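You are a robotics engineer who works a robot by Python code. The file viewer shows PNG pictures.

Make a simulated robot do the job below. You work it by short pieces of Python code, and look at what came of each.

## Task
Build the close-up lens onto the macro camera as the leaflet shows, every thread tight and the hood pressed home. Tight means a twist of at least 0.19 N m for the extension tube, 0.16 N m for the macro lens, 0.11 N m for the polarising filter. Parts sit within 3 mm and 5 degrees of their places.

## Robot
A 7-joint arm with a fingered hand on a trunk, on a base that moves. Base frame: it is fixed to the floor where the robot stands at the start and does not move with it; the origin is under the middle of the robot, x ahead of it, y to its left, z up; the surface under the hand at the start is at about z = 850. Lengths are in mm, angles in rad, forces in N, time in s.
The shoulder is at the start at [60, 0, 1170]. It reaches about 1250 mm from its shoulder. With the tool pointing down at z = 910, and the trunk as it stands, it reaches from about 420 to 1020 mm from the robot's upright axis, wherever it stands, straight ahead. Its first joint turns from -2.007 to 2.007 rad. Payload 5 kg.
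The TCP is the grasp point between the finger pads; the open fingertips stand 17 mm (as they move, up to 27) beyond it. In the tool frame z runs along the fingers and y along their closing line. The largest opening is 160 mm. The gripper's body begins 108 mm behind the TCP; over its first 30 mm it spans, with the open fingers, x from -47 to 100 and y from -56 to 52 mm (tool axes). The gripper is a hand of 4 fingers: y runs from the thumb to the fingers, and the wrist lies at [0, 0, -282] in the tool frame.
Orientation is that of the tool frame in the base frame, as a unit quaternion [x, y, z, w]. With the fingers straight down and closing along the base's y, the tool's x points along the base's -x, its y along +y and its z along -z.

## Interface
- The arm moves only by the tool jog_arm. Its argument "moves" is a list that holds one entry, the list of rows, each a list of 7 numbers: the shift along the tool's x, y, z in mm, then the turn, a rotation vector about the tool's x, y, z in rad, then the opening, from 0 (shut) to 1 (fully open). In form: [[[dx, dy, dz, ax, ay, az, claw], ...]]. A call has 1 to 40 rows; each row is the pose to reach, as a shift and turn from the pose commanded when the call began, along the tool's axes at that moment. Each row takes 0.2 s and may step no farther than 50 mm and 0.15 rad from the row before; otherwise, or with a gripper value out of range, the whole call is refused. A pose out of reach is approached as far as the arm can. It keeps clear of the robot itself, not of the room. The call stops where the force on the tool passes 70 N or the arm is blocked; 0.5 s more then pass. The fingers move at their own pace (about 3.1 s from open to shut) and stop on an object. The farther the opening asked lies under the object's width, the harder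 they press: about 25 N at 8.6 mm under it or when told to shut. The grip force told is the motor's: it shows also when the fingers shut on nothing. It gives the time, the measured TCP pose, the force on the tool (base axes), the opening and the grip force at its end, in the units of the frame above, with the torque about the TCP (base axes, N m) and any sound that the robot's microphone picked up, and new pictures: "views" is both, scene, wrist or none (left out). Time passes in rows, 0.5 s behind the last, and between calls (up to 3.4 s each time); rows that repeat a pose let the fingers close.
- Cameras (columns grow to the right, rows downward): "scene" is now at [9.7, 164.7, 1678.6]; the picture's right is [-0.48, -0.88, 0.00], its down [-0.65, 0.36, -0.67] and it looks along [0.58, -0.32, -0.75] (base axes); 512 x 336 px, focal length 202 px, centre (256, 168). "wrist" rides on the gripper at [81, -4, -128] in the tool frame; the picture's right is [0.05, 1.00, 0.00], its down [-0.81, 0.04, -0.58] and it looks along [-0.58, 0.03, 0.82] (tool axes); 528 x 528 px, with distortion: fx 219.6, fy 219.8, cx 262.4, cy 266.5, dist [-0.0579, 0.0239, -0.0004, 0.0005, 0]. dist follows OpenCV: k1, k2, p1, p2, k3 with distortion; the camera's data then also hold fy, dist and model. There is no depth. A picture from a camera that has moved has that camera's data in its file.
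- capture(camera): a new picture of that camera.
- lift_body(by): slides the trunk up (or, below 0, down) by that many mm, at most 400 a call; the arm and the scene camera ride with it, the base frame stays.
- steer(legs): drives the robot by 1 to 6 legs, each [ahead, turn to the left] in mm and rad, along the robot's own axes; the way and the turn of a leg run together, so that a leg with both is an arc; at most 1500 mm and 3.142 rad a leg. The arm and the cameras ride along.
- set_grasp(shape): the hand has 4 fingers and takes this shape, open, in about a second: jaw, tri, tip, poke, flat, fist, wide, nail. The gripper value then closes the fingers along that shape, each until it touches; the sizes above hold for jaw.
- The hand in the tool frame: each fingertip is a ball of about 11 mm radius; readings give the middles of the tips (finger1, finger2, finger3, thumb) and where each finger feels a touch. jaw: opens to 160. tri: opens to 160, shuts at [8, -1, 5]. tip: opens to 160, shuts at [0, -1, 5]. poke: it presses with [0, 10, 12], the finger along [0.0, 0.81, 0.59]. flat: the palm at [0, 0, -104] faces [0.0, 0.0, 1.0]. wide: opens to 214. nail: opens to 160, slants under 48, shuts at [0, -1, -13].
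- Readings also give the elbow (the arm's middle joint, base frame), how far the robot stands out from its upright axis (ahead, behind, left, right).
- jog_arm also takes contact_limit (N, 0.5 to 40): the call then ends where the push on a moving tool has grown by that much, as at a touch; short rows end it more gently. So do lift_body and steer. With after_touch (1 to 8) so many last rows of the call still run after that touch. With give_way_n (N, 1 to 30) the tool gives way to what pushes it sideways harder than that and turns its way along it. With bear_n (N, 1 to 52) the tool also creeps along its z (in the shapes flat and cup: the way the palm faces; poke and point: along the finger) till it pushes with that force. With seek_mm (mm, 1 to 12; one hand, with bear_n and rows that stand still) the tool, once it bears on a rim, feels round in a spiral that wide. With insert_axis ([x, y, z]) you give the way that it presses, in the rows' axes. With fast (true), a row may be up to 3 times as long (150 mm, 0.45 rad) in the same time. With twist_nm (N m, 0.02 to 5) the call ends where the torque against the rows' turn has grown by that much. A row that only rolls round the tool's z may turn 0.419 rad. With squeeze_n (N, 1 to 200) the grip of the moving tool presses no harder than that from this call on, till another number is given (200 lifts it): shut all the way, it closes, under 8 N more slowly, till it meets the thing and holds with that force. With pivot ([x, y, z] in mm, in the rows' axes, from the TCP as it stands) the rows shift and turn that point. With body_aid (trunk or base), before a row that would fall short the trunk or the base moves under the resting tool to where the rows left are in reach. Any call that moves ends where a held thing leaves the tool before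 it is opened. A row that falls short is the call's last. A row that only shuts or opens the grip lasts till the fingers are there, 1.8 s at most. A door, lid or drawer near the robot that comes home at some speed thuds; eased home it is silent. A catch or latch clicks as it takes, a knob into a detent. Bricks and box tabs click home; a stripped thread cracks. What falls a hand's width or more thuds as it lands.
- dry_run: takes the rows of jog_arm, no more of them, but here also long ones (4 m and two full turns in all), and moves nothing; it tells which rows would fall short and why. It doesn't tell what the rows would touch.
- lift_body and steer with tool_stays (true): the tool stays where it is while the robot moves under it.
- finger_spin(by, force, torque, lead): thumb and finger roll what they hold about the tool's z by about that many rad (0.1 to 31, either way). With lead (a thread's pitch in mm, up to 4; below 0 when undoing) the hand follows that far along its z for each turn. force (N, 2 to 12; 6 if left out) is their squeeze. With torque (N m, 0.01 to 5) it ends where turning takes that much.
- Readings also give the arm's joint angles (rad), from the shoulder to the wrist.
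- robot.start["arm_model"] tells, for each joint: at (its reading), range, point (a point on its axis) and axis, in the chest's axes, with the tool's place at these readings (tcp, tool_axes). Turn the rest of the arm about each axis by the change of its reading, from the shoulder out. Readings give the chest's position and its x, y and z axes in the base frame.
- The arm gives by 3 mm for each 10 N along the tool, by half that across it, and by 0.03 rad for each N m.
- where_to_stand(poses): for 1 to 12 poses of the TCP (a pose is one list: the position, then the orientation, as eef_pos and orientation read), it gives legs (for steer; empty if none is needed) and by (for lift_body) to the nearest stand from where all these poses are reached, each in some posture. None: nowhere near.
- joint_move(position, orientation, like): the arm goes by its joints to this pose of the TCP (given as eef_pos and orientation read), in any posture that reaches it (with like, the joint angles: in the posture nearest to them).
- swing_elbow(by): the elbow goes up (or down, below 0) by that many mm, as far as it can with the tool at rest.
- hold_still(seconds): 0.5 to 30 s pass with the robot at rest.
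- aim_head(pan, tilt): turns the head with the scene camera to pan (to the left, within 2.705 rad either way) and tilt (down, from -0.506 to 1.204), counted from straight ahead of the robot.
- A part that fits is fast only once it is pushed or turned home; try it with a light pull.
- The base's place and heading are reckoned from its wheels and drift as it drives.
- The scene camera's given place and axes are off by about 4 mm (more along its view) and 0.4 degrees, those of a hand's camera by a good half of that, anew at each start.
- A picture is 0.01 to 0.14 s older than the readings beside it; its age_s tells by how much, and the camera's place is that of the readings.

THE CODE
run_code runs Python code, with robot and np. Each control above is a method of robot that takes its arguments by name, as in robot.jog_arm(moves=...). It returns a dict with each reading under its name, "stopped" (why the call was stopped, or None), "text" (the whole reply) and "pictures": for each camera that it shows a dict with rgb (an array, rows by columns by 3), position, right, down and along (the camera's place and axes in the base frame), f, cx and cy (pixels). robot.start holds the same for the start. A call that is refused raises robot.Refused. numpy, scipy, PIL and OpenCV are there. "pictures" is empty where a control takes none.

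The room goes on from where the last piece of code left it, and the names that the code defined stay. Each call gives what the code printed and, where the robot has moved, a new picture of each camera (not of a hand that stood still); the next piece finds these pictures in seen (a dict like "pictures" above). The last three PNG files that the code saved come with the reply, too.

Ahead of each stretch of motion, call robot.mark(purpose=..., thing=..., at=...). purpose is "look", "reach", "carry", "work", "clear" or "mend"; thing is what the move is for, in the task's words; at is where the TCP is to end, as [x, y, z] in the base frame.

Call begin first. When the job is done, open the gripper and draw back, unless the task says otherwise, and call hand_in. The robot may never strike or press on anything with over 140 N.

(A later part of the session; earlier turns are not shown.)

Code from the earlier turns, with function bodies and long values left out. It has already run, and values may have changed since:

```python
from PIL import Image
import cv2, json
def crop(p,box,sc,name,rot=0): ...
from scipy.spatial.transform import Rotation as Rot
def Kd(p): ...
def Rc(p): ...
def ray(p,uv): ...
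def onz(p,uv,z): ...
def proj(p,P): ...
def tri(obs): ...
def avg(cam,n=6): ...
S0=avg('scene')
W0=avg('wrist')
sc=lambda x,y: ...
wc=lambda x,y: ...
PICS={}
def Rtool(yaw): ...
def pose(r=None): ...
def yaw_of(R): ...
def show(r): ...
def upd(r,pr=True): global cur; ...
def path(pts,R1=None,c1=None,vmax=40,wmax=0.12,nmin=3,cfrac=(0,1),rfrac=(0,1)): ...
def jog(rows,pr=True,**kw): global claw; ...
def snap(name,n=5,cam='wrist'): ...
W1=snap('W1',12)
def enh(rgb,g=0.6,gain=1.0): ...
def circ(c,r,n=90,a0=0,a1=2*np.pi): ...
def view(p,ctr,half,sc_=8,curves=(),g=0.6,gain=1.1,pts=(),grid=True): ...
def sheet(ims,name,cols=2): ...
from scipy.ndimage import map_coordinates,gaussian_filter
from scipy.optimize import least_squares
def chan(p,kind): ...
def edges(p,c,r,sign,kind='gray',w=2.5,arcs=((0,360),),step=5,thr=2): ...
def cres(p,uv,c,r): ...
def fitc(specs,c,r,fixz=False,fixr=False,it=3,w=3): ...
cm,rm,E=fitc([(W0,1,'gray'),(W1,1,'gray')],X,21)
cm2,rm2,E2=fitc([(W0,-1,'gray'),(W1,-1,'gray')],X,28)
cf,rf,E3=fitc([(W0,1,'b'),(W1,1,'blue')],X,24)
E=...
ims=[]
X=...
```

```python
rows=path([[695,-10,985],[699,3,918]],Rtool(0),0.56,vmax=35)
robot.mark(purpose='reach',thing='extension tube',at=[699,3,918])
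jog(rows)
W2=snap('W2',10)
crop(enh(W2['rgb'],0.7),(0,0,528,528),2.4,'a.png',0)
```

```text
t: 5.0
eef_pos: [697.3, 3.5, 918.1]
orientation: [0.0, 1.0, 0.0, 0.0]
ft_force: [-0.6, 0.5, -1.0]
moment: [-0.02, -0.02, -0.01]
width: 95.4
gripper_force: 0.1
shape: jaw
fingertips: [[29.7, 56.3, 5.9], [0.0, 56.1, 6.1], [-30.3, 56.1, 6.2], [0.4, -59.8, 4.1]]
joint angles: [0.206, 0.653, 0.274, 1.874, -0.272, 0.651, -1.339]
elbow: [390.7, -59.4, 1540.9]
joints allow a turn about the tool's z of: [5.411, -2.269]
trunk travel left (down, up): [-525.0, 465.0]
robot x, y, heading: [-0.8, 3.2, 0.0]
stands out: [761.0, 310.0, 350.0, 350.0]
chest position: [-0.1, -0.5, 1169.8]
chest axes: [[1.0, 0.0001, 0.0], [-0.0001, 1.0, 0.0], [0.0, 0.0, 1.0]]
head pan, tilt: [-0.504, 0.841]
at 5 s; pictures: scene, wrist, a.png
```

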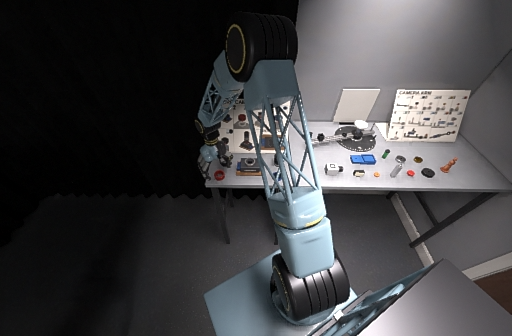

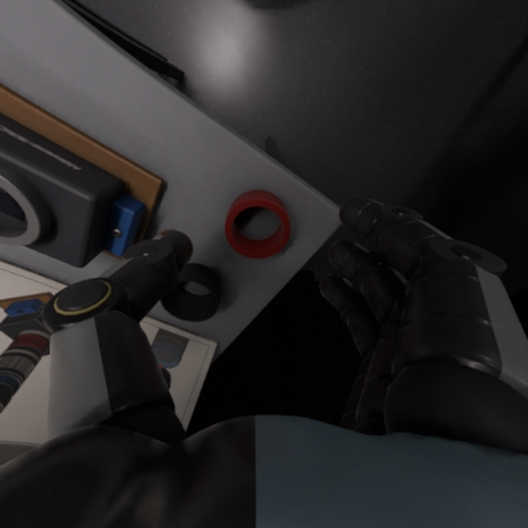

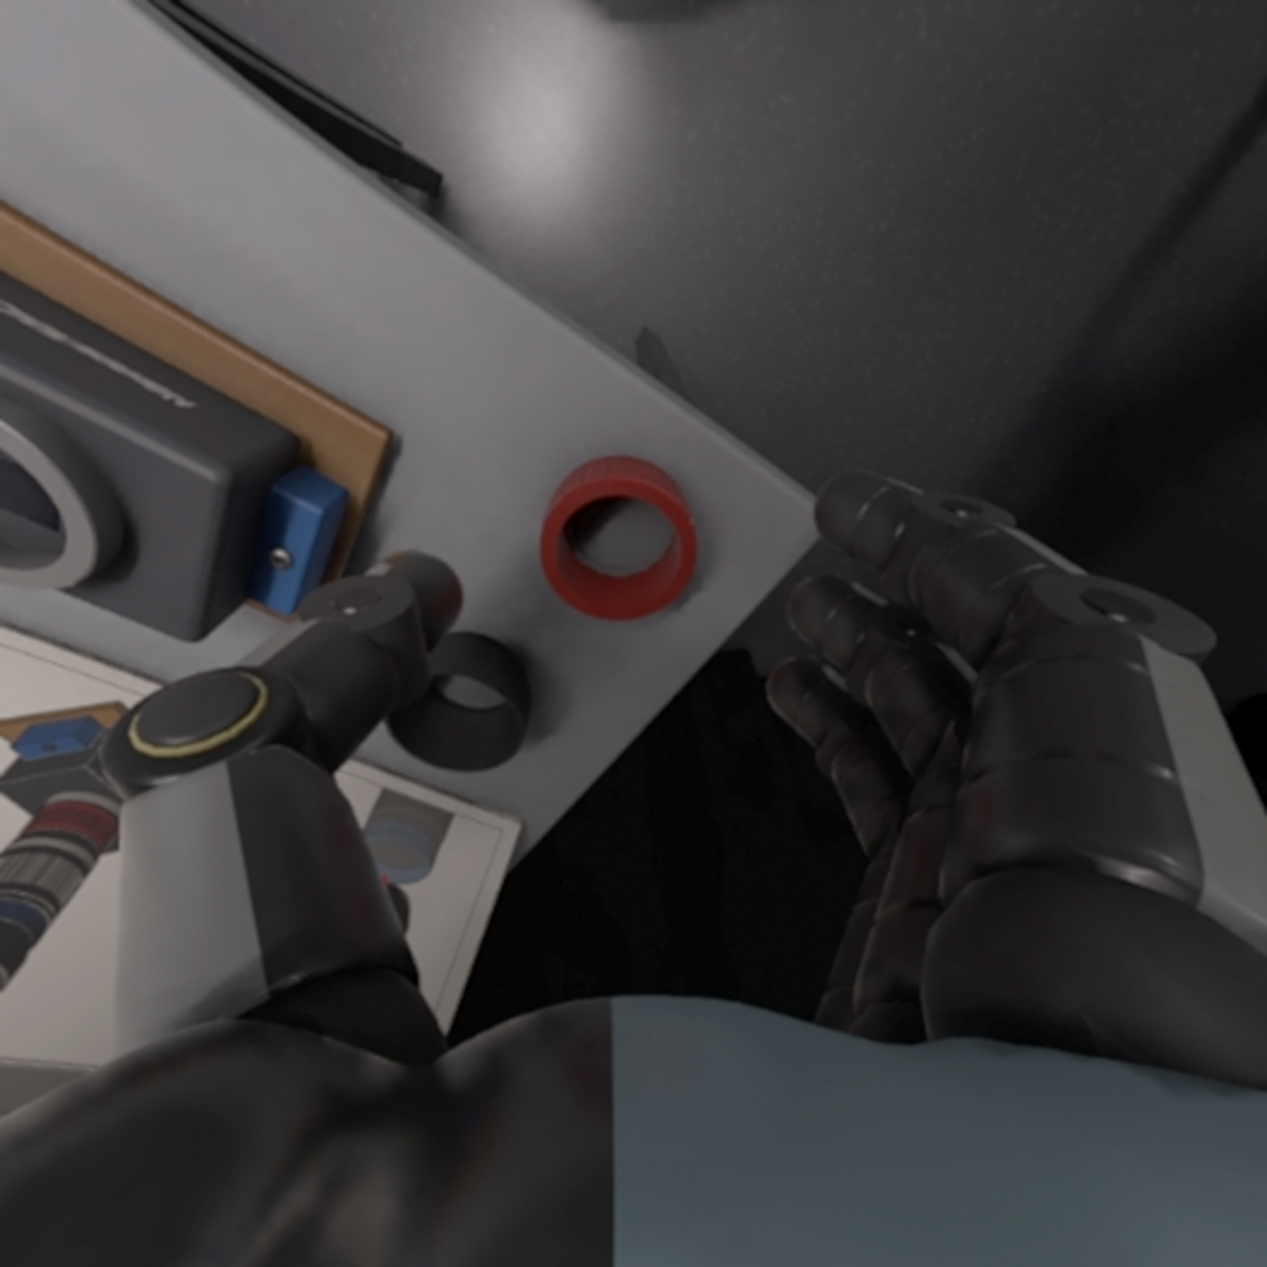

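```python
print(tri([(W2,(258,229.5)),(W1,(364.3,236.3))]))
ct,rt,E=fitc([(W1,-1,'red',((-80,40),)),(W2,-1,'r',((-100,100),))],[699,3,877],27)
ct2,rt2,E2=fitc([(W1,-1,'red',((-80,40),)),(W2,-1,'red',((-100,100),))],[699,3,877],27)
sheet([view(W2,(258,224),42,8,[circ(ct2,rt2),circ(ct2,21),circ(ct2-[0,0,23],rt2),circ(ct2*[1,1,0]+[0,0,850],19)]),view(W2,(258,224),42,8),view(W2,(192,292),42,8),view(W2,(28,210),42,8,[circ(cm,rm),circ(cm,28)])],'a.png')
sheet([view(W2,(135,215),52,6),view(W1,(285,215),40,8),view(W1,(195,170),45,7),view(W0,(335,228),45,7)],'b.png')
```

```text
(array([ 6.96100672e+02, -6.38377902e-02,  8.82556230e+02]), [array([-0. ,  0.3]), array([ 0. , -0.2])])
c [ 6.9839e+02 -3.6000e-01  8.7961e+02] r 26.25 rms 0.47 [23, 40]
c [ 6.9698e+02 -7.6000e-01  8.8246e+02] r 26.87 rms 0.16 [24, 40]
at 5 s; pictures: a.png, b.png
```

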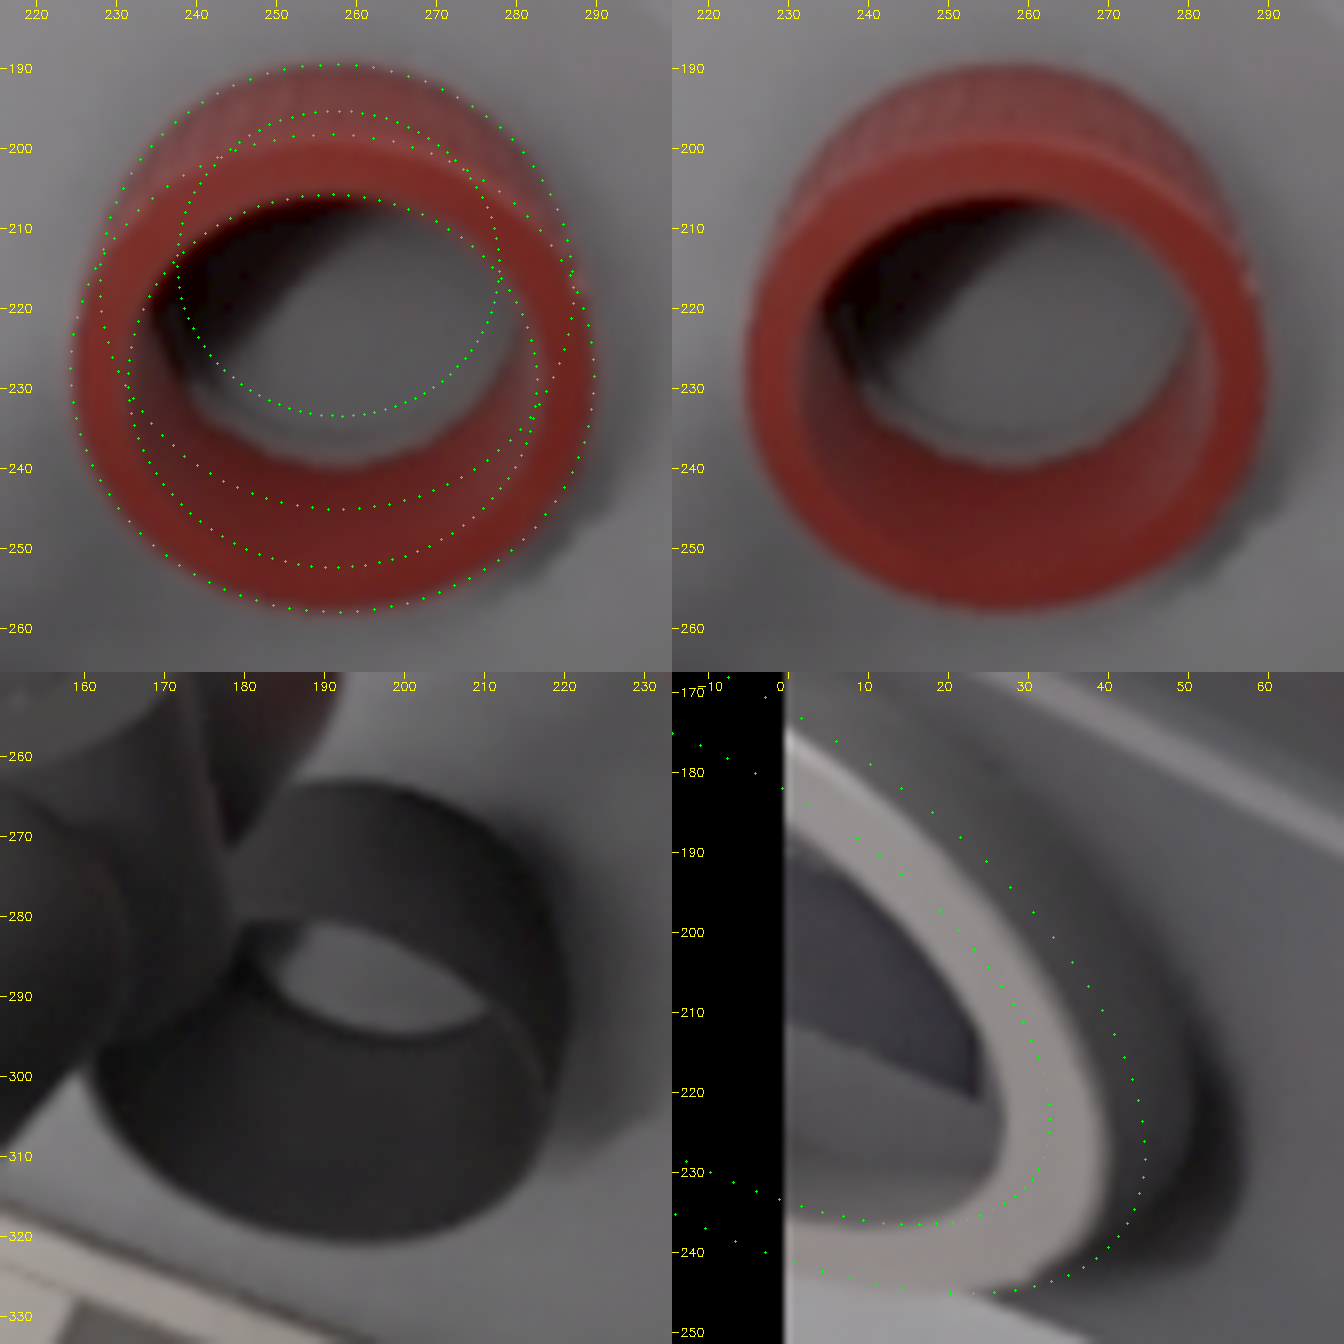

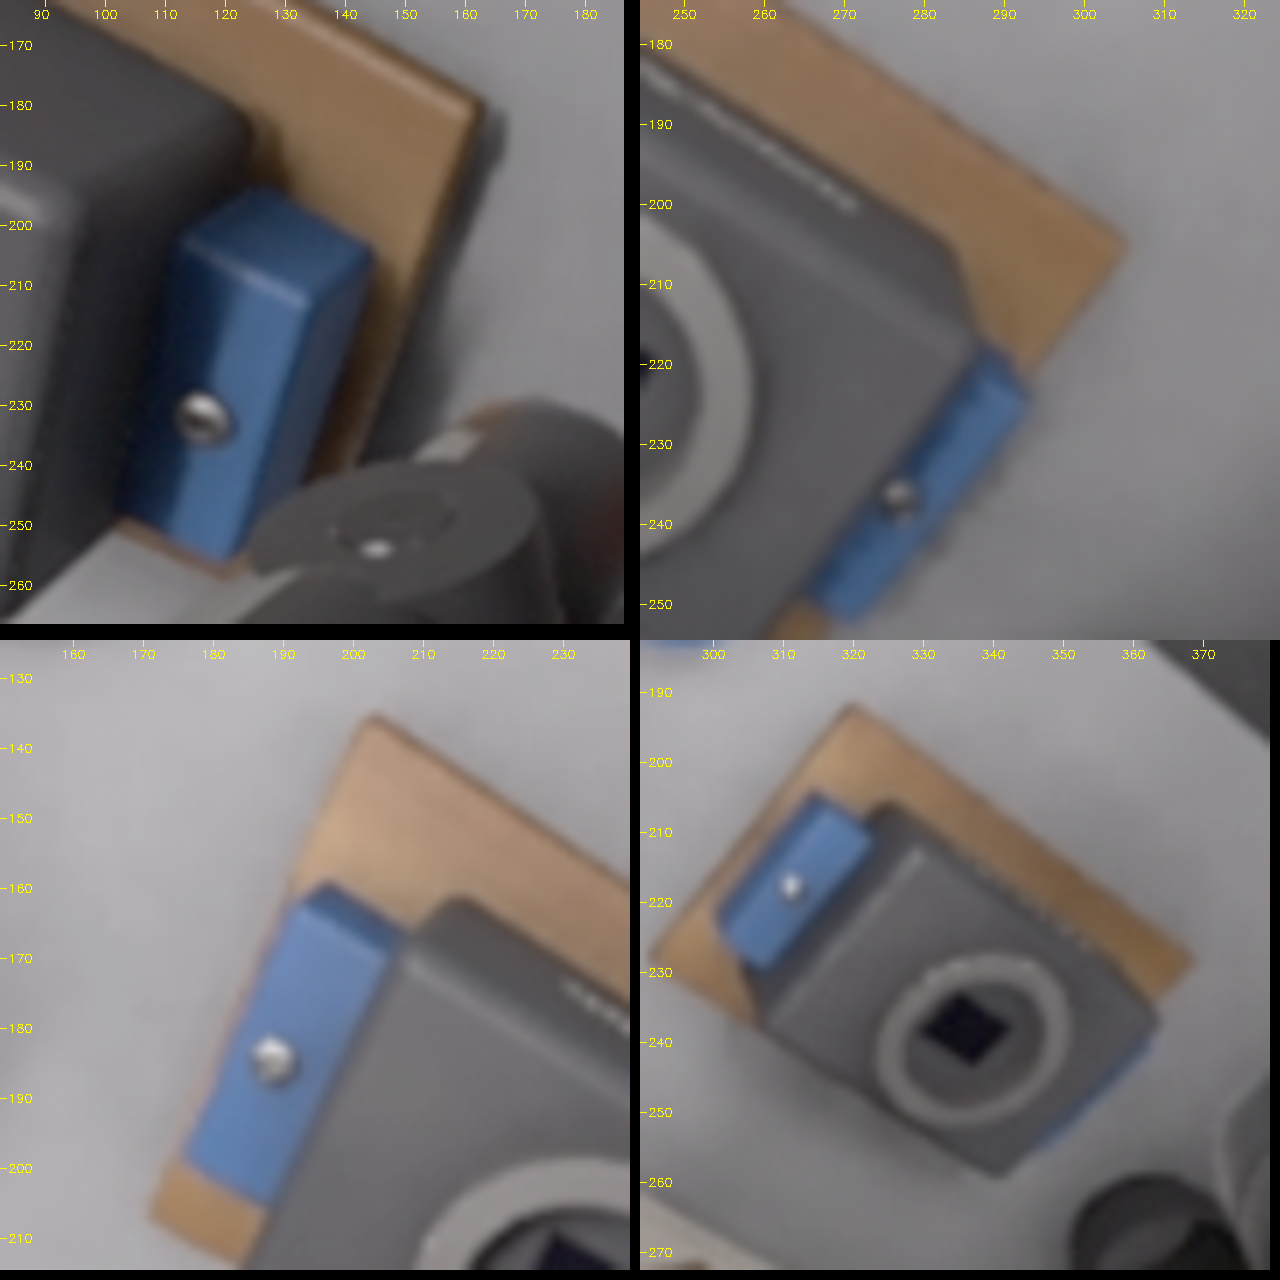

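```python
def cal(p,x):
    """x: rotvec(3, camera axes), shift (3, tool axes), f scale, dk1"""
    q=dict(p);M=Rc(p);U,_,Vt=np.linalg.svd(M);M=U@Vt@Rot.from_rotvec(x[:3]).as_matrix()
    q['right'],q['down'],q['along']=M.T
    q['position']=np.array(p['position'])+p['R'].apply(x[3:6])
    q['f']=p['f']*(1+x[6]);q['fy']=p['fy']*(1+x[6]);q['dist']=np.array(p['dist'])+[x[7],0,0,0,0]
    return q
PT={'scrL':[('W2',(116.3,232.2)),('W1',(276.7,236.6))],'scrR':[('W1',(188.3,184.5)),('W0',(311.2,218))],
'bFL':[('W2',(163.2,180)),('W1',(305.8,205)),('W0',(368.8,228.4))],'bFR':[('W1',(202.8,134.8)),('W0',(320,191.5))],
'bBR':[('W1',(170.5,206.8)),('W0',(290.7,227.6))],
's1':[('W1',(228.7,209)),('W0',(335.2,232.8))],'s2':[('W1',(246.3,219.8)),('W0',(342.6,237.7))],'s3':[('W1',(239.3,230.8)),('W0',(337.1,243.5)),('W2',(24.2,221.5))],'s4':[('W1',(222.2,220.3)),('W0',(329.4,238.2))]}
CI={}
CI['m_in']=dict(c=cm,r=rm,obs=[('W0',edges(W0,cm,rm,1,w=3)),('W1',edges(W1,cm,rm,1)),('W2',edges(W2,cm+[0,-5,0],rm,1,w=4,arcs=((10,150),)))])
CI['t_out']=dict(c=ct2,r=rt2,obs=[('W1',edges(W1,ct2,rt2,-1,'red',arcs=((-80,40),))),('W2',edges(W2,ct2,rt2,-1,'red',arcs=((-100,100),)))])
CI['f_in']=dict(c=cf,r=rf,obs=[('W0',edges(W0,cf,rf,1,'b')),('W1',edges(W1,cf,rf,1,'blue'))])
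def BA(sig=(.005,.005,.005,2.5,2.5,2.5,.002,.002),psig=0.4,verbose=True):
    pn=list(PT);cn=list(CI);vn=sorted({v for k in PT for v,_ in PT[k]}|{v for k in CI for v,_ in CI[k]['obs']})
    x0=np.r_[np.zeros(8),np.zeros(3*len(vn)),np.concatenate([tri([(PICS[v],uv) for v,uv in PT[k]])[0] for k in pn]),np.concatenate([[*CI[k]['c'],CI[k]['r']] for k in cn])]
    def unpack(x):
        C={}
        for i,v in enumerate(vn):
            C[v]=cal(PICS[v],x[:8]);C[v]['position']=C[v]['position']+x[8+3*i:11+3*i]
        o=8+3*len(vn)
        return C,x[o:o+3*len(pn)].reshape(-1,3),x[o+3*len(pn):].reshape(-1,4)
    def f(x,det=False):
        C,P,Q=unpack(x);res=[x[:8]/sig,x[8:8+3*len(vn)]/psig]
        for k,X in zip(pn,P):
            for v,uv in PT[k]:
                e=proj(C[v],X)[0]-uv;res.append(e/.4)
                if det:print(k,v,e.round(1),end='; ')
            if det:print(X.round(1))
        for k,q in zip(cn,Q):
            for v,uv in CI[k]['obs']:
                e=cres(C[v],uv,q[:3],q[3]);res.append(e/.25/np.sqrt(max(1,len(e)/8)))
                if det:print(k,v,len(e),np.sqrt(np.mean(e**2)).round(2),end='; ')
            if det:print(q.round(2))
        return np.concatenate(res)
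    o=least_squares(f,x0,loss='soft_l1',x_scale='jac')
    if verbose:f(o.x,True)
    sd=np.sqrt(np.diag(np.linalg.inv(o.jac.T@o.jac)))
    print('cal',o.x[:8].round(4),'\nsd',sd[:8].round(4),'cost',round(o.cost,1));print(vn,o.x[8:8+3*len(vn)].round(1))
    C,P,Q=unpack(o.x)
    return o.x[:8],dict(zip(pn,P)),dict(zip(cn,Q))
XC,PP,QQ=BA()
XC2,_,_=BA(sig=(.005,.005,.005,2.5,2.5,2.5,.02,.02))
```

```text
scrL W2 [ 0.  -0.2]; scrL W1 [-0.   0.3]; [ 702.2 -115.4  886.7]
scrR W1 [ 0.  -0.1]; scrR W0 [-0.   0.2]; [ 640.1 -221.5  885.5]
bFL W2 [-0.   0.3]; bFL W1 [-0.  -0.3]; bFL W0 [ 0.2 -0.4]; [666.3 -78.6 861.3]
bFR W1 [-0.  0.]; bFR W0 [ 0.  -0.1]; [ 592.1 -206.3  858.5]
bBR W1 [ 0.  -0.2]; bBR W0 [-0.1  0.7]; [ 676.8 -256.9  860.7]
s1 W1 [-0.   0.1]; s1 W0 [ 0.  -0.3]; [ 658.1 -173.2  910.2]
s2 W1 [ 0.  -0.1]; s2 W0 [-0.   0.2]; [ 670.6 -154.   908. ]
s3 W1 [-0.   0.2]; s3 W0 [-0.   0.4]; s3 W2 [ 0.  -0.2]; [ 685.2 -162.1  908.1]
s4 W1 [-0.  0.]; s4 W0 [ 0.  -0.1]; [ 672.7 -181.4  907.7]
m_in W0 72 0.19; m_in W1 72 0.1; m_in W2 24 0.12; [ 671.62 -167.71  918.06   20.88]
t_out W1 23 0.21; t_out W2 40 0.09; [6.9724e+02 1.6000e-01 8.8450e+02 2.6610e+01]
f_in W0 72 0.24; f_in W1 72 0.19; [ 548.61 -261.18  870.24   23.78]
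cal [-0.0047  0.0041  0.0043 -0.0001  0.0097 -0.0005 -0.0004  0.0001] 
sd [4.6e-03 2.4e-03 4.6e-03 2.5e+00 2.5e+00 2.5e+00 2.0e-03 1.8e-03] cost 18.3
['W0', 'W1', 'W2'] [ 0.2 -0.   0.1 -0.6  0.  -0.2  0.2 -0.   0.1]
scrL W2 [ 0.  -0.2]; scrL W1 [-0.   0.4]; [ 701.1 -115.9  887.6]
scrR W1 [ 0.  -0.1]; scrR W0 [-0.   0.2]; [ 638.8 -222.2  886.3]
bFL W2 [-0.   0.3]; bFL W1 [-0.  -0.2]; bFL W0 [ 0.2 -0.4]; [665.2 -79.  862.3]
bFR W1 [-0.  0.]; bFR W0 [ 0.  -0.1]; [ 590.6 -206.8  859.3]
bBR W1 [ 0.  -0.2]; bBR W0 [-0.1  0.7]; [ 675.3 -257.8  861.6]
s1 W1 [-0.   0.1]; s1 W0 [ 0.  -0.2]; [ 657.  -173.8  911. ]
s2 W1 [ 0.  -0.1]; s2 W0 [-0.   0.2]; [ 669.5 -154.5  908.9]
s3 W1 [-0.   0.3]; s3 W0 [-0.   0.4]; s3 W2 [ 0.  -0.3]; [ 684.1 -162.6  909. ]
s4 W1 [-0.  0.]; s4 W0 [ 0.  -0.1]; [ 671.6 -182.   908.6]
m_in W0 72 0.19; m_in W1 72 0.1; m_in W2 24 0.12; [ 670.52 -168.23  918.91   20.91]
t_out W1 23 0.22; t_out W2 40 0.1; [ 6.9627e+02 -2.6000e-01  8.8560e+02  2.6580e+01]
f_in W0 72 0.23; f_in W1 72 0.19; [ 547.   -261.77  871.03   23.83]
cal [-0.0038  0.0019  0.0054  0.0001  0.0077 -0.0037 -0.0069 -0.0012] 
sd [0.0047 0.0035 0.0049 2.5    2.5    2.5    0.0086 0.0043] cost 18.0
['W0', 'W1', 'W2'] [ 0.2 -0.   0.1 -0.7  0.1 -0.2  0.2 -0.1  0.1]
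at 5 s; pictures: none, as the robot has not moved
```

```python
robot.mark(purpose='reach',thing='extension tube',at=[697.2,1,880])
rows=path([[697.2,1,880]],Rtool(0),0.42,vmax=14)
rows+= [rows[-1][:6]+[0.0]]*2
jog(rows,squeeze_n=12)
W3=snap('W3',10)
sheet([view(W3,(262,250),110,5,g=0.7)],'a.png',1)
```

```text
t: 8.0
eef_pos: [699.4, 0.2, 880.4]
orientation: [0.0, 1.0, 0.0, 0.0]
ft_force: [0.2, -1.3, 0.5]
mean force: [-0.06, -0.47, 0.08]
moment: [0.02, 0.0, -0.02]
width: 43.9
gripper_force: 0.1
shape: jaw
fingertips: [[29.9, 25.7, 6.3], [0.0, 36.9, 5.7], [-29.8, 25.1, 5.9], [-1.0, -37.8, 3.6]]
touch: [-, -, -, [-0.3, -26.6, 3.7]]
joint angles: [0.197, 0.712, 0.253, 1.873, -0.295, 0.592, -1.328]
elbow: [412.7, -58.9, 1519.9]
joints allow a turn about the tool's z of: [5.411, -2.269]
trunk travel left (down, up): [-525.0, 465.0]
robot x, y, heading: [-0.8, 3.2, 0.0]
stands out: [763.0, 310.0, 350.0, 350.0]
chest position: [0.1, -0.4, 1169.8]
chest axes: [[1.0, 0.0, -0.0001], [0.0, 1.0, -0.0001], [0.0001, 0.0001, 1.0]]
head pan, tilt: [-0.504, 0.841]
at 8 s; pictures: scene, wrist, a.png
```

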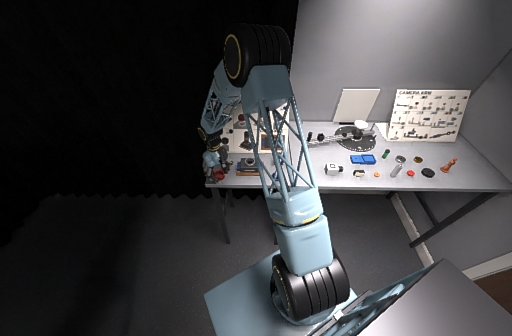

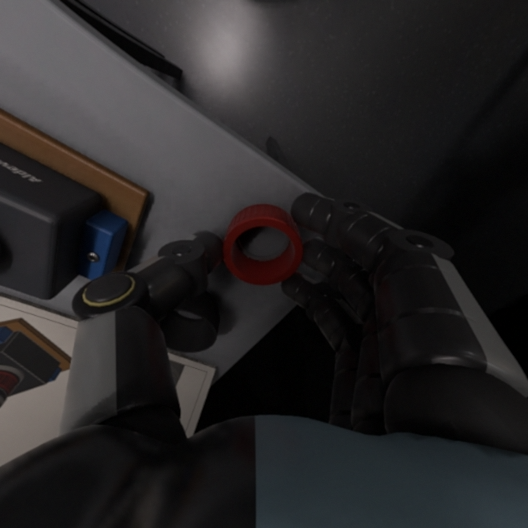

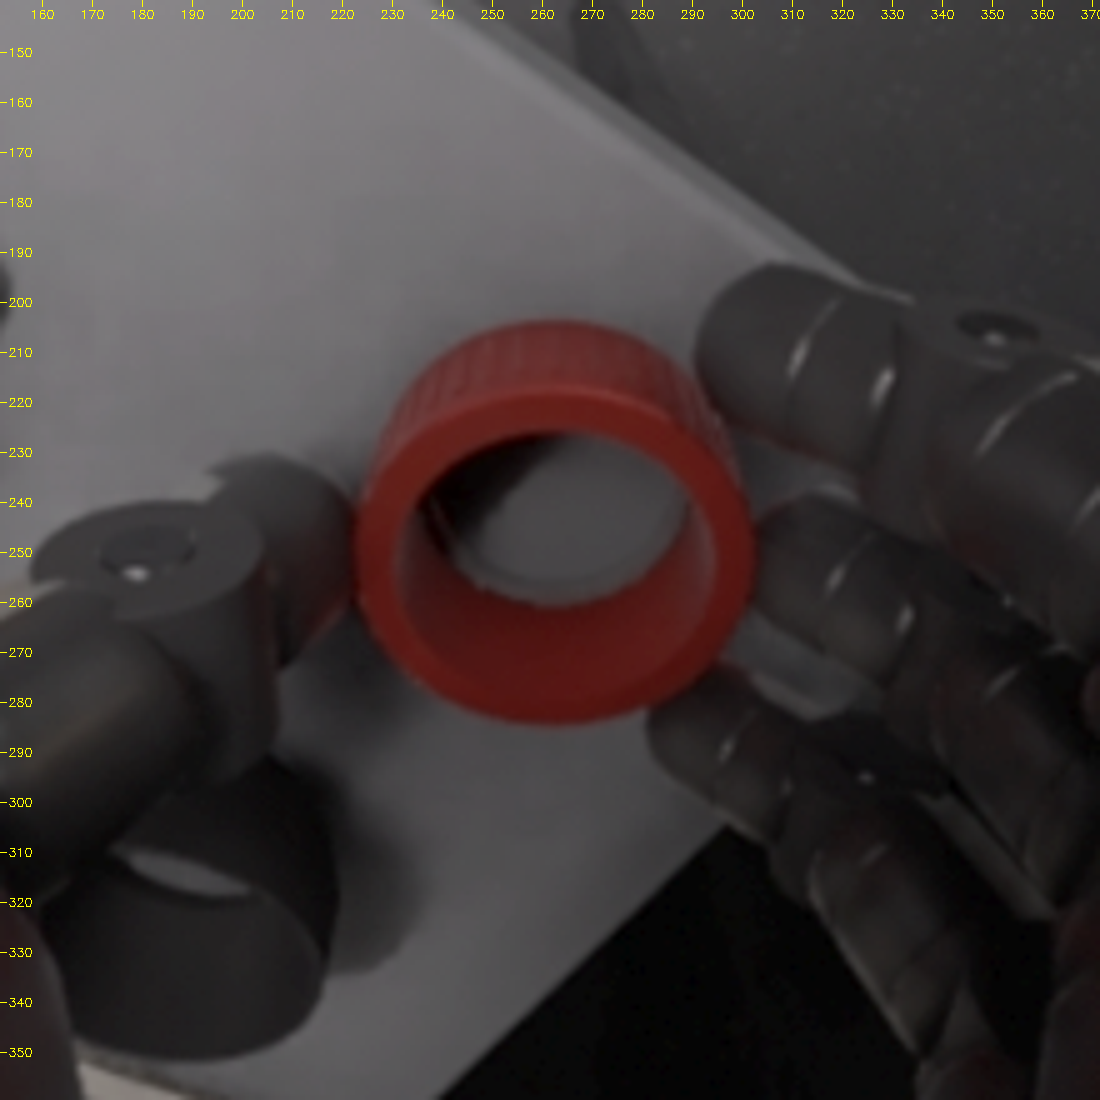

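```python
r=robot.capture(camera='wrist');print(r['text']);print(r.keys())
W3=snap('W3',10);W3c=cal(W3,XC)
c3,r3,E=fitc([(W3c,-1,'red',((-70,70),))],[697.2,0,884.5],26.6,fixr=True,fixz=True)
c3i,r3i,E=fitc([(W3c,1,'red',((130,230),))],[697.2,0,884.5],20.8,fixr=True,fixz=True)
sheet([view(W3c,(262,250),70,8,[circ(c3,26.6),circ(c3,20.8),circ(c3-[0,0,24],26.6)],g=0.7)],'a.png',1)
```

```text
taken
dict_keys(['stopped', 'text', 'taken', 'pictures'])
c [697.52   1.38 884.5 ] r 26.6 rms 0.2 [28]
c [697.3    1.79 884.5 ] r 20.8 rms 0.1 [20]
at 8 s; pictures: a.png
```

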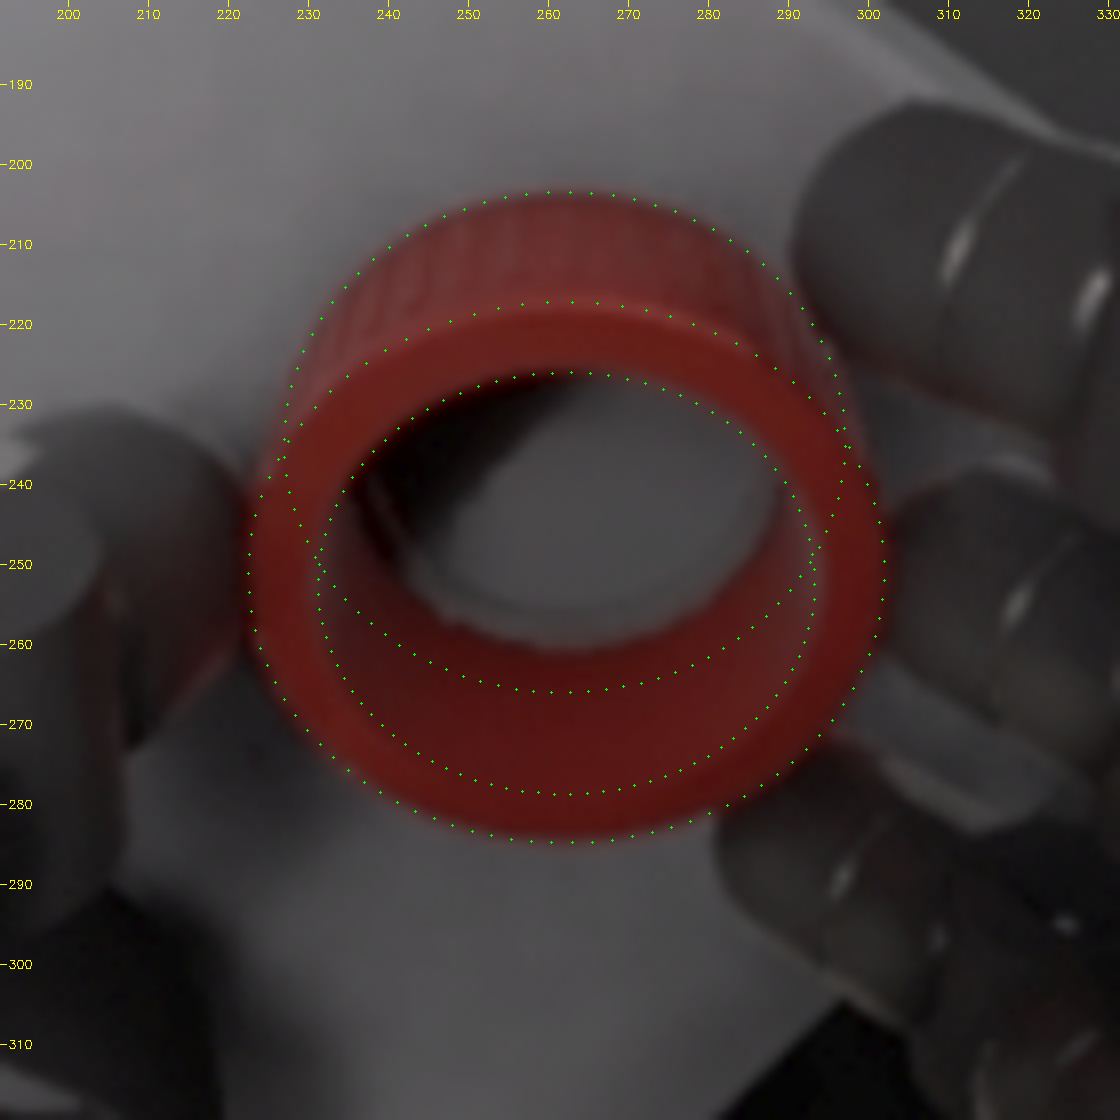

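```python
r=upd(robot.hold_still(seconds=0.5))
```

```text
t: 8.5
eef_pos: [699.4, 0.4, 880.5]
orientation: [0.0, 1.0, 0.001, 0.0]
ft_force: [-0.2, 0.5, -0.2]
mean force: [0.16, 0.0, -0.08]
moment: [0.03, -0.02, 0.01]
width: 40.1
gripper_force: 5.1
shape: jaw
fingertips: [[29.5, 19.7, 7.1], [0.0, 36.9, 5.7], [-29.8, 19.9, 6.7], [0.0, -39.2, 3.2]]
touch: [[21.8, 14.1, 6.8], -, [-22.8, 13.8, 7.5], [0.7, -26.3, 4.5]]
joint angles: [0.197, 0.712, 0.253, 1.873, -0.295, 0.592, -1.328]
elbow: [412.7, -58.9, 1519.9]
trunk travel left (down, up): [-525.0, 465.0]
robot x, y, heading: [-0.8, 3.2, 0.0]
stands out: [763.0, 310.0, 350.0, 350.0]
chest position: [-0.0, -0.4, 1169.8]
chest axes: [[1.0, 0.0, -0.0001], [0.0, 1.0, -0.0001], [0.0001, 0.0001, 1.0]]
head pan, tilt: [-0.504, 0.841]
at 8 s; pictures: scene, wrist
```

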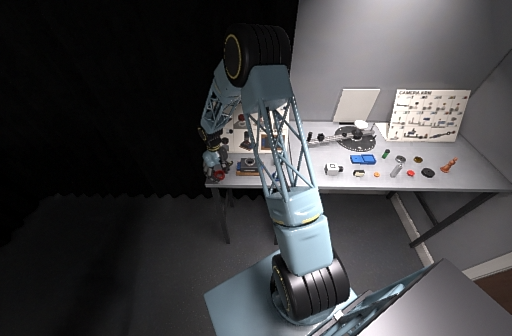

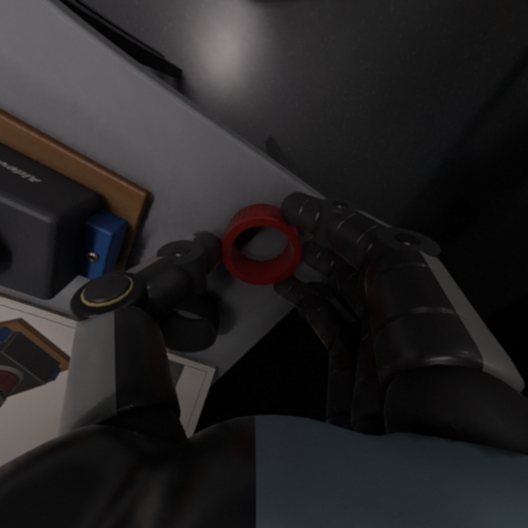

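```python
W4=snap('W4',8)
p0,_=pose()
tgt=[671.0,-167.5,960]
rows=path([p0+[0,0,85],[680,-120,975],tgt],Rtool(1.2),0.0,vmax=30,wmax=0.13,rfrac=(0.15,1))
print(len(rows),robot.dry_run(moves=[rows])['text'])
robot.mark(purpose='carry',thing='extension tube',at=tgt)
jog(rows)
W5=snap('W5',10)
sheet([view(W5,(262,235),90,6,g=0.7),view(W4,(262,235),90,6,g=0.7)],'a.png',2)
```

```text
17 every row is in reach
fingertips at the last pose, as now bent (base frame): [[640.0, -189.0, 954.0], [634.0, -155.0, 955.0], [661.0, -133.0, 953.0], [705.0, -182.0, 957.0]]
t: 12.4
eef_pos: [668.7, -168.5, 960.3]
orientation: [-0.565, 0.825, -0.001, -0.001]
ft_force: [0.1, -0.5, -1.3]
moment: [0.02, 0.01, 0.01]
width: 37.9
gripper_force: 11.4
shape: jaw
fingertips: [[29.5, 17.3, 5.5], [0.3, 35.0, 5.5], [-29.9, 19.0, 6.0], [0.3, -37.1, 4.0]]
touch: [[21.5, 13.6, 6.7], [0.2, 26.6, 5.9], [-23.0, 15.2, 6.6], [-1.3, -27.6, 3.4]]
joint angles: [0.721, 0.644, 0.592, 1.883, -0.506, 0.768, -2.618]
elbow: [324.7, -198.7, 1546.0]
joints allow a turn about the tool's z of: [6.283, -0.873]
trunk travel left (down, up): [-525.0, 465.0]
robot x, y, heading: [-0.8, 3.2, 0.0]
stands out: [755.0, 310.0, 350.0, 350.0]
chest position: [-0.0, -0.9, 1169.8]
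chest axes: [[1.0, 0.0, -0.0001], [0.0, 1.0, 0.0003], [0.0001, -0.0003, 1.0]]
head pan, tilt: [-0.504, 0.841]
at 12 s; pictures: scene, wrist
```

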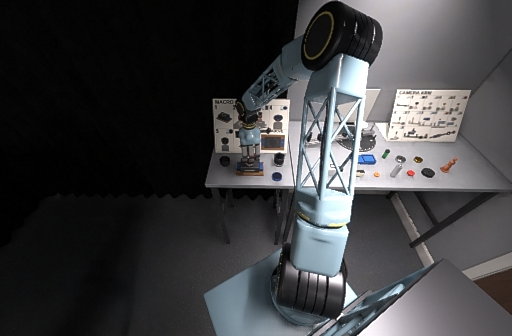

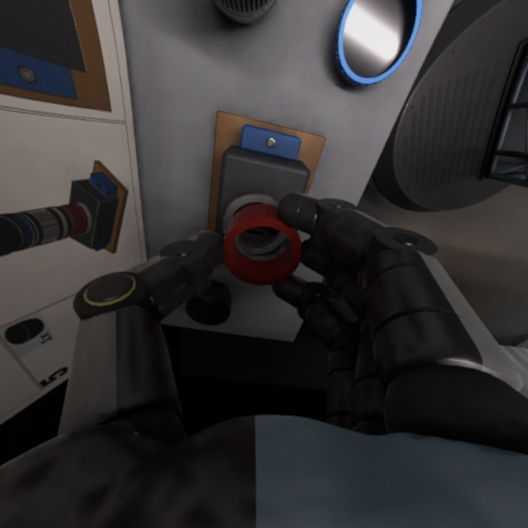

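```python
W5c=cal(W5,XC)
def in_tool(p,X): return p['R'].inv().apply(np.array(X)-p['tcp'])
def from_tool(p,x): return p['R'].apply(x)+p['tcp']
W4c=cal(W4,XC)
c4,_,_=fitc([(W4c,-1,'red',((-70,70),))],[697.2,0,884.5],26.6,fixr=True,fixz=True);print(in_tool(W4,c4))
c5=from_tool(W5,in_tool(W4,c4))
c5,r5,_=fitc([(W5c,-1,'red',((0,140),))],c5,26.6,fixr=True,fixz=True);print(in_tool(W5,c5))
m=QQ['m_in']
sheet([view(W5c,(258,235),55,11,[circ(c5,26.6),circ(c5,20.8),circ(c5-[0,0,24],26.6),circ(m[:3],m[3]),circ(m[:3],27.8)],g=0.7),view(W5c,(258,235),55,11,g=0.7)],'a.png',2)
sheet([view(W5c,(272,145),60,8,[np.array([PP['scrR'],PP['bFR'],PP['bBR']])]),view(W5c,(378,45),50,9,[circ(QQ['f_in'][:3],QQ['f_in'][3])])],'b.png',2)
```

```text
c [6.9755e+02 6.1000e-01 8.8450e+02] r 26.6 rms 0.18 [28]
[ 1.85322822  0.2184048  -3.99957119]
c [ 668.13 -171.24  964.3 ] r 26.6 rms 0.17 [28]
[ 2.77626917 -0.46306108 -3.99665033]
at 12 s; pictures: b.png
```

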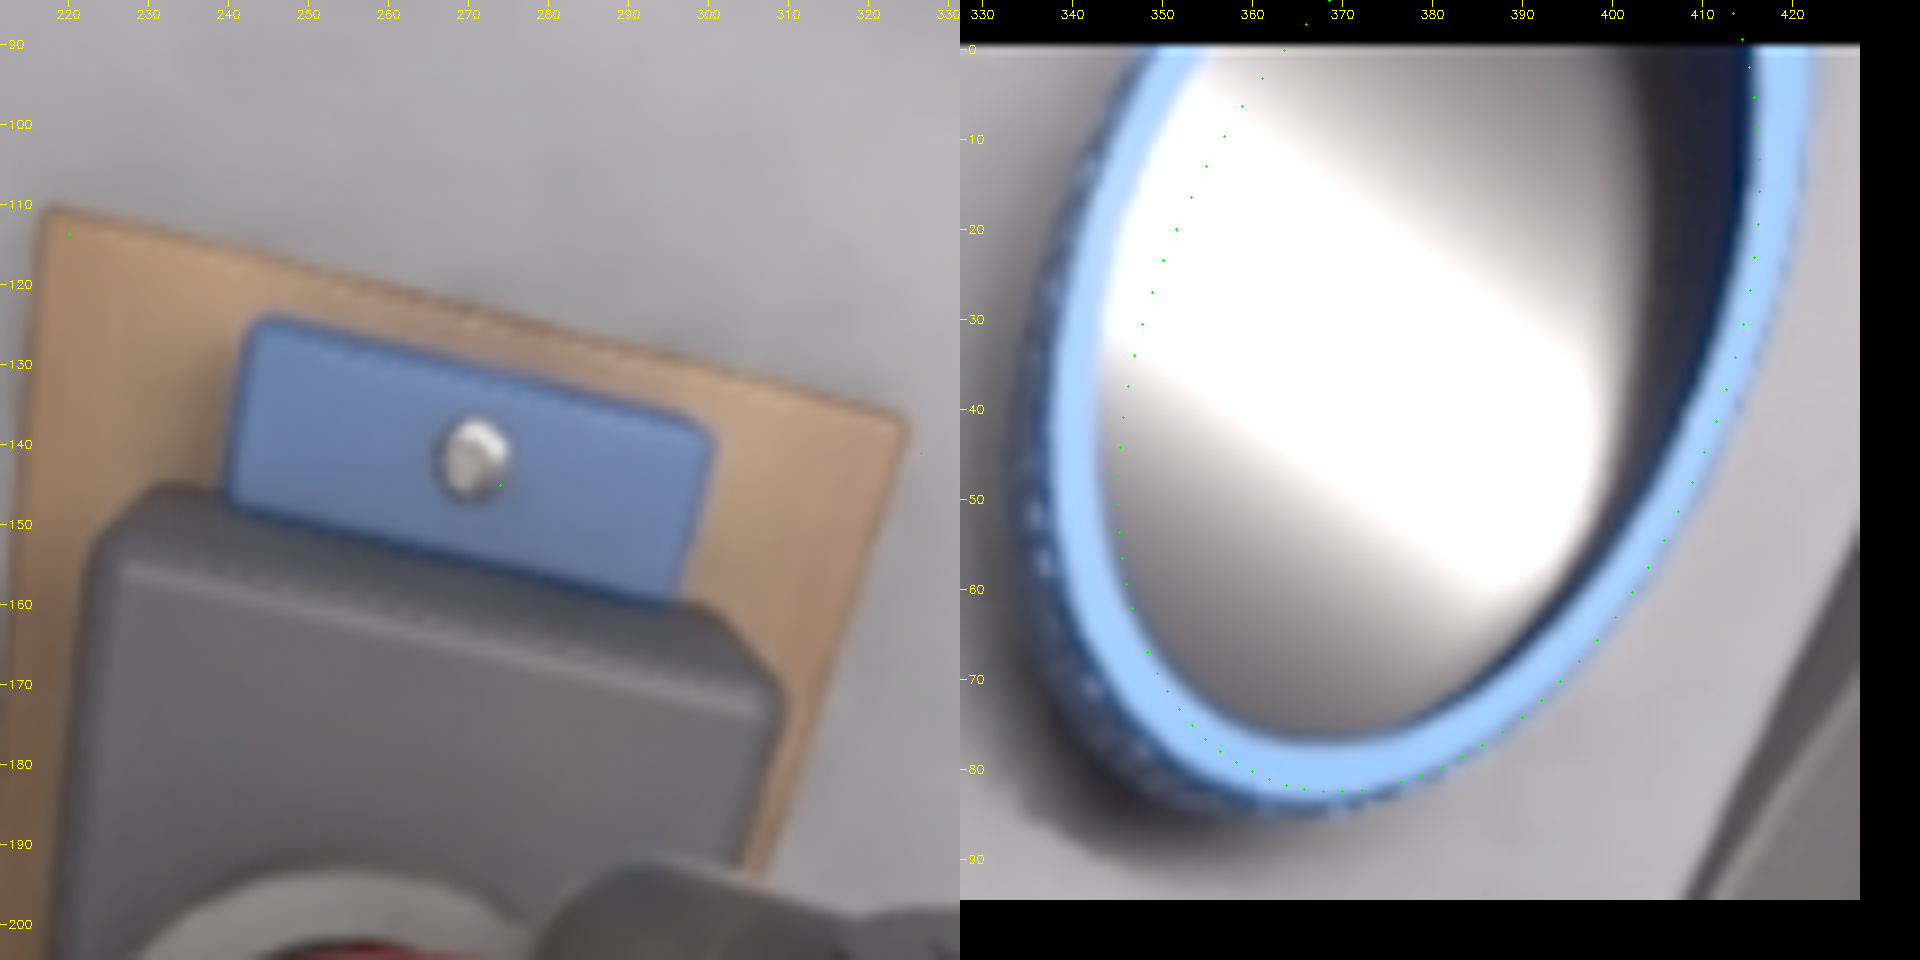

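```python
PT['scrR'].append(('W5',(270.6,142.2)));PT['bFR'].append(('W5',(325.6,136.8)));PT['bBR'].append(('W5',(216.6,109.4)))
X=onz(W5c,(256,213),917)[0]
XC,PP,QQ=BA(verbose=False)
W5c=cal(W5,XC);q=QQ['f_in']
e=edges(W5c,q[:3],q[3],1,'blue',w=3,arcs=((20,200),));e=e[e[:,1]>4]
CI['f_in']['obs'].append(('W5',e))
XC,PP,QQ=BA()
W5c=cal(W5,XC);m=QQ['m_in'];q=QQ['f_in']
t=QQ['t_out'];zt=in_tool(W4,t[:3])[2];print('zt',zt)
c5,r5,_=fitc([(W5c,-1,'red',((0,140),))],from_tool(W5,[0,-1,zt]),t[3],fixr=True,fixz=True);print(in_tool(W5,c5))
sheet([view(W5c,(258,235),55,9,[circ(c5,t[3]),circ(c5,20.8),circ(c5-[0,0,24],t[3]),circ(m[:3],m[3]),circ(m[:3],27.8)],g=0.7),view(W5c,(258,235),55,9,g=0.7)],'a.png',2)
```

```text
cal [-7.6000e-03  3.7000e-03  1.4000e-03 -2.3972e+00 -6.8890e-01 -2.4000e-03
 -3.0000e-04  1.0000e-04] 
sd [4.1000e-03 2.3000e-03 3.9000e-03 1.2742e+00 9.0520e-01 2.5000e+00
 2.0000e-03 1.8000e-03] cost 21.7
['W0', 'W1', 'W2', 'W5'] [ 0.1  0.   0.2 -0.6 -0.  -0.2  0.2 -0.1  0.1 -0.   0.  -0.1]
scrL W2 [ 0.  -0.2]; scrL W1 [-0.   0.3]; [ 705.4 -116.3  887.2]
scrR W1 [0.4 0.2]; scrR W0 [0.  0.3]; scrR W5 [ 0.2 -0.3]; [ 644.  -222.5  886. ]
bFL W2 [-0.   0.3]; bFL W1 [-0.1 -0.3]; bFL W0 [ 0.2 -0.4]; [669.5 -79.7 861.5]
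bFR W1 [-0.5 -0.3]; bFR W0 [ 0.1 -0.2]; bFR W5 [-0.3  0.3]; [ 595.2 -208.   860. ]
bBR W1 [-0.  -0.3]; bBR W0 [-0.1  0.7]; bBR W5 [0. 0.]; [ 680.6 -258.3  861.5]
s1 W1 [-0.   0.1]; s1 W0 [ 0.  -0.3]; [ 661.4 -174.3  910.7]
s2 W1 [ 0.  -0.1]; s2 W0 [-0.   0.2]; [ 673.9 -155.   908.5]
s3 W1 [-0.   0.3]; s3 W0 [-0.   0.4]; s3 W2 [ 0.  -0.3]; [ 688.5 -163.   908.7]
s4 W1 [-0.  0.]; s4 W0 [ 0.  -0.1]; [ 676.  -182.4  908.4]
m_in W0 72 0.21; m_in W1 72 0.11; m_in W2 24 0.14; [ 674.84 -168.68  918.62   20.93]
t_out W1 23 0.21; t_out W2 40 0.09; [ 7.0013e+02 -6.3000e-01  8.8470e+02  2.6640e+01]
f_in W0 72 0.25; f_in W1 72 0.17; f_in W5 35 0.12; [ 552.37 -262.77  870.56   23.82]
cal [-9.6000e-03  3.1000e-03 -7.0000e-04 -1.8638e+00 -4.3870e-01  1.7000e-03
 -7.0000e-04  5.0000e-04] 
sd [3.7000e-03 2.3000e-03 3.3000e-03 1.0509e+00 8.6540e-01 2.5000e+00
 2.0000e-03 1.7000e-03] cost 23.1
['W0', 'W1', 'W2', 'W5'] [ 0.1  0.1  0.2 -0.6 -0.  -0.1  0.2 -0.1  0.1 -0.   0.  -0.1]
zt -4.1996984523219
c [ 669.7  -168.96  964.5 ] r 26.64 rms 0.17 [28]
[ 0.0805923  -1.09680299 -4.19942403]
at 12 s; pictures: a.png
```

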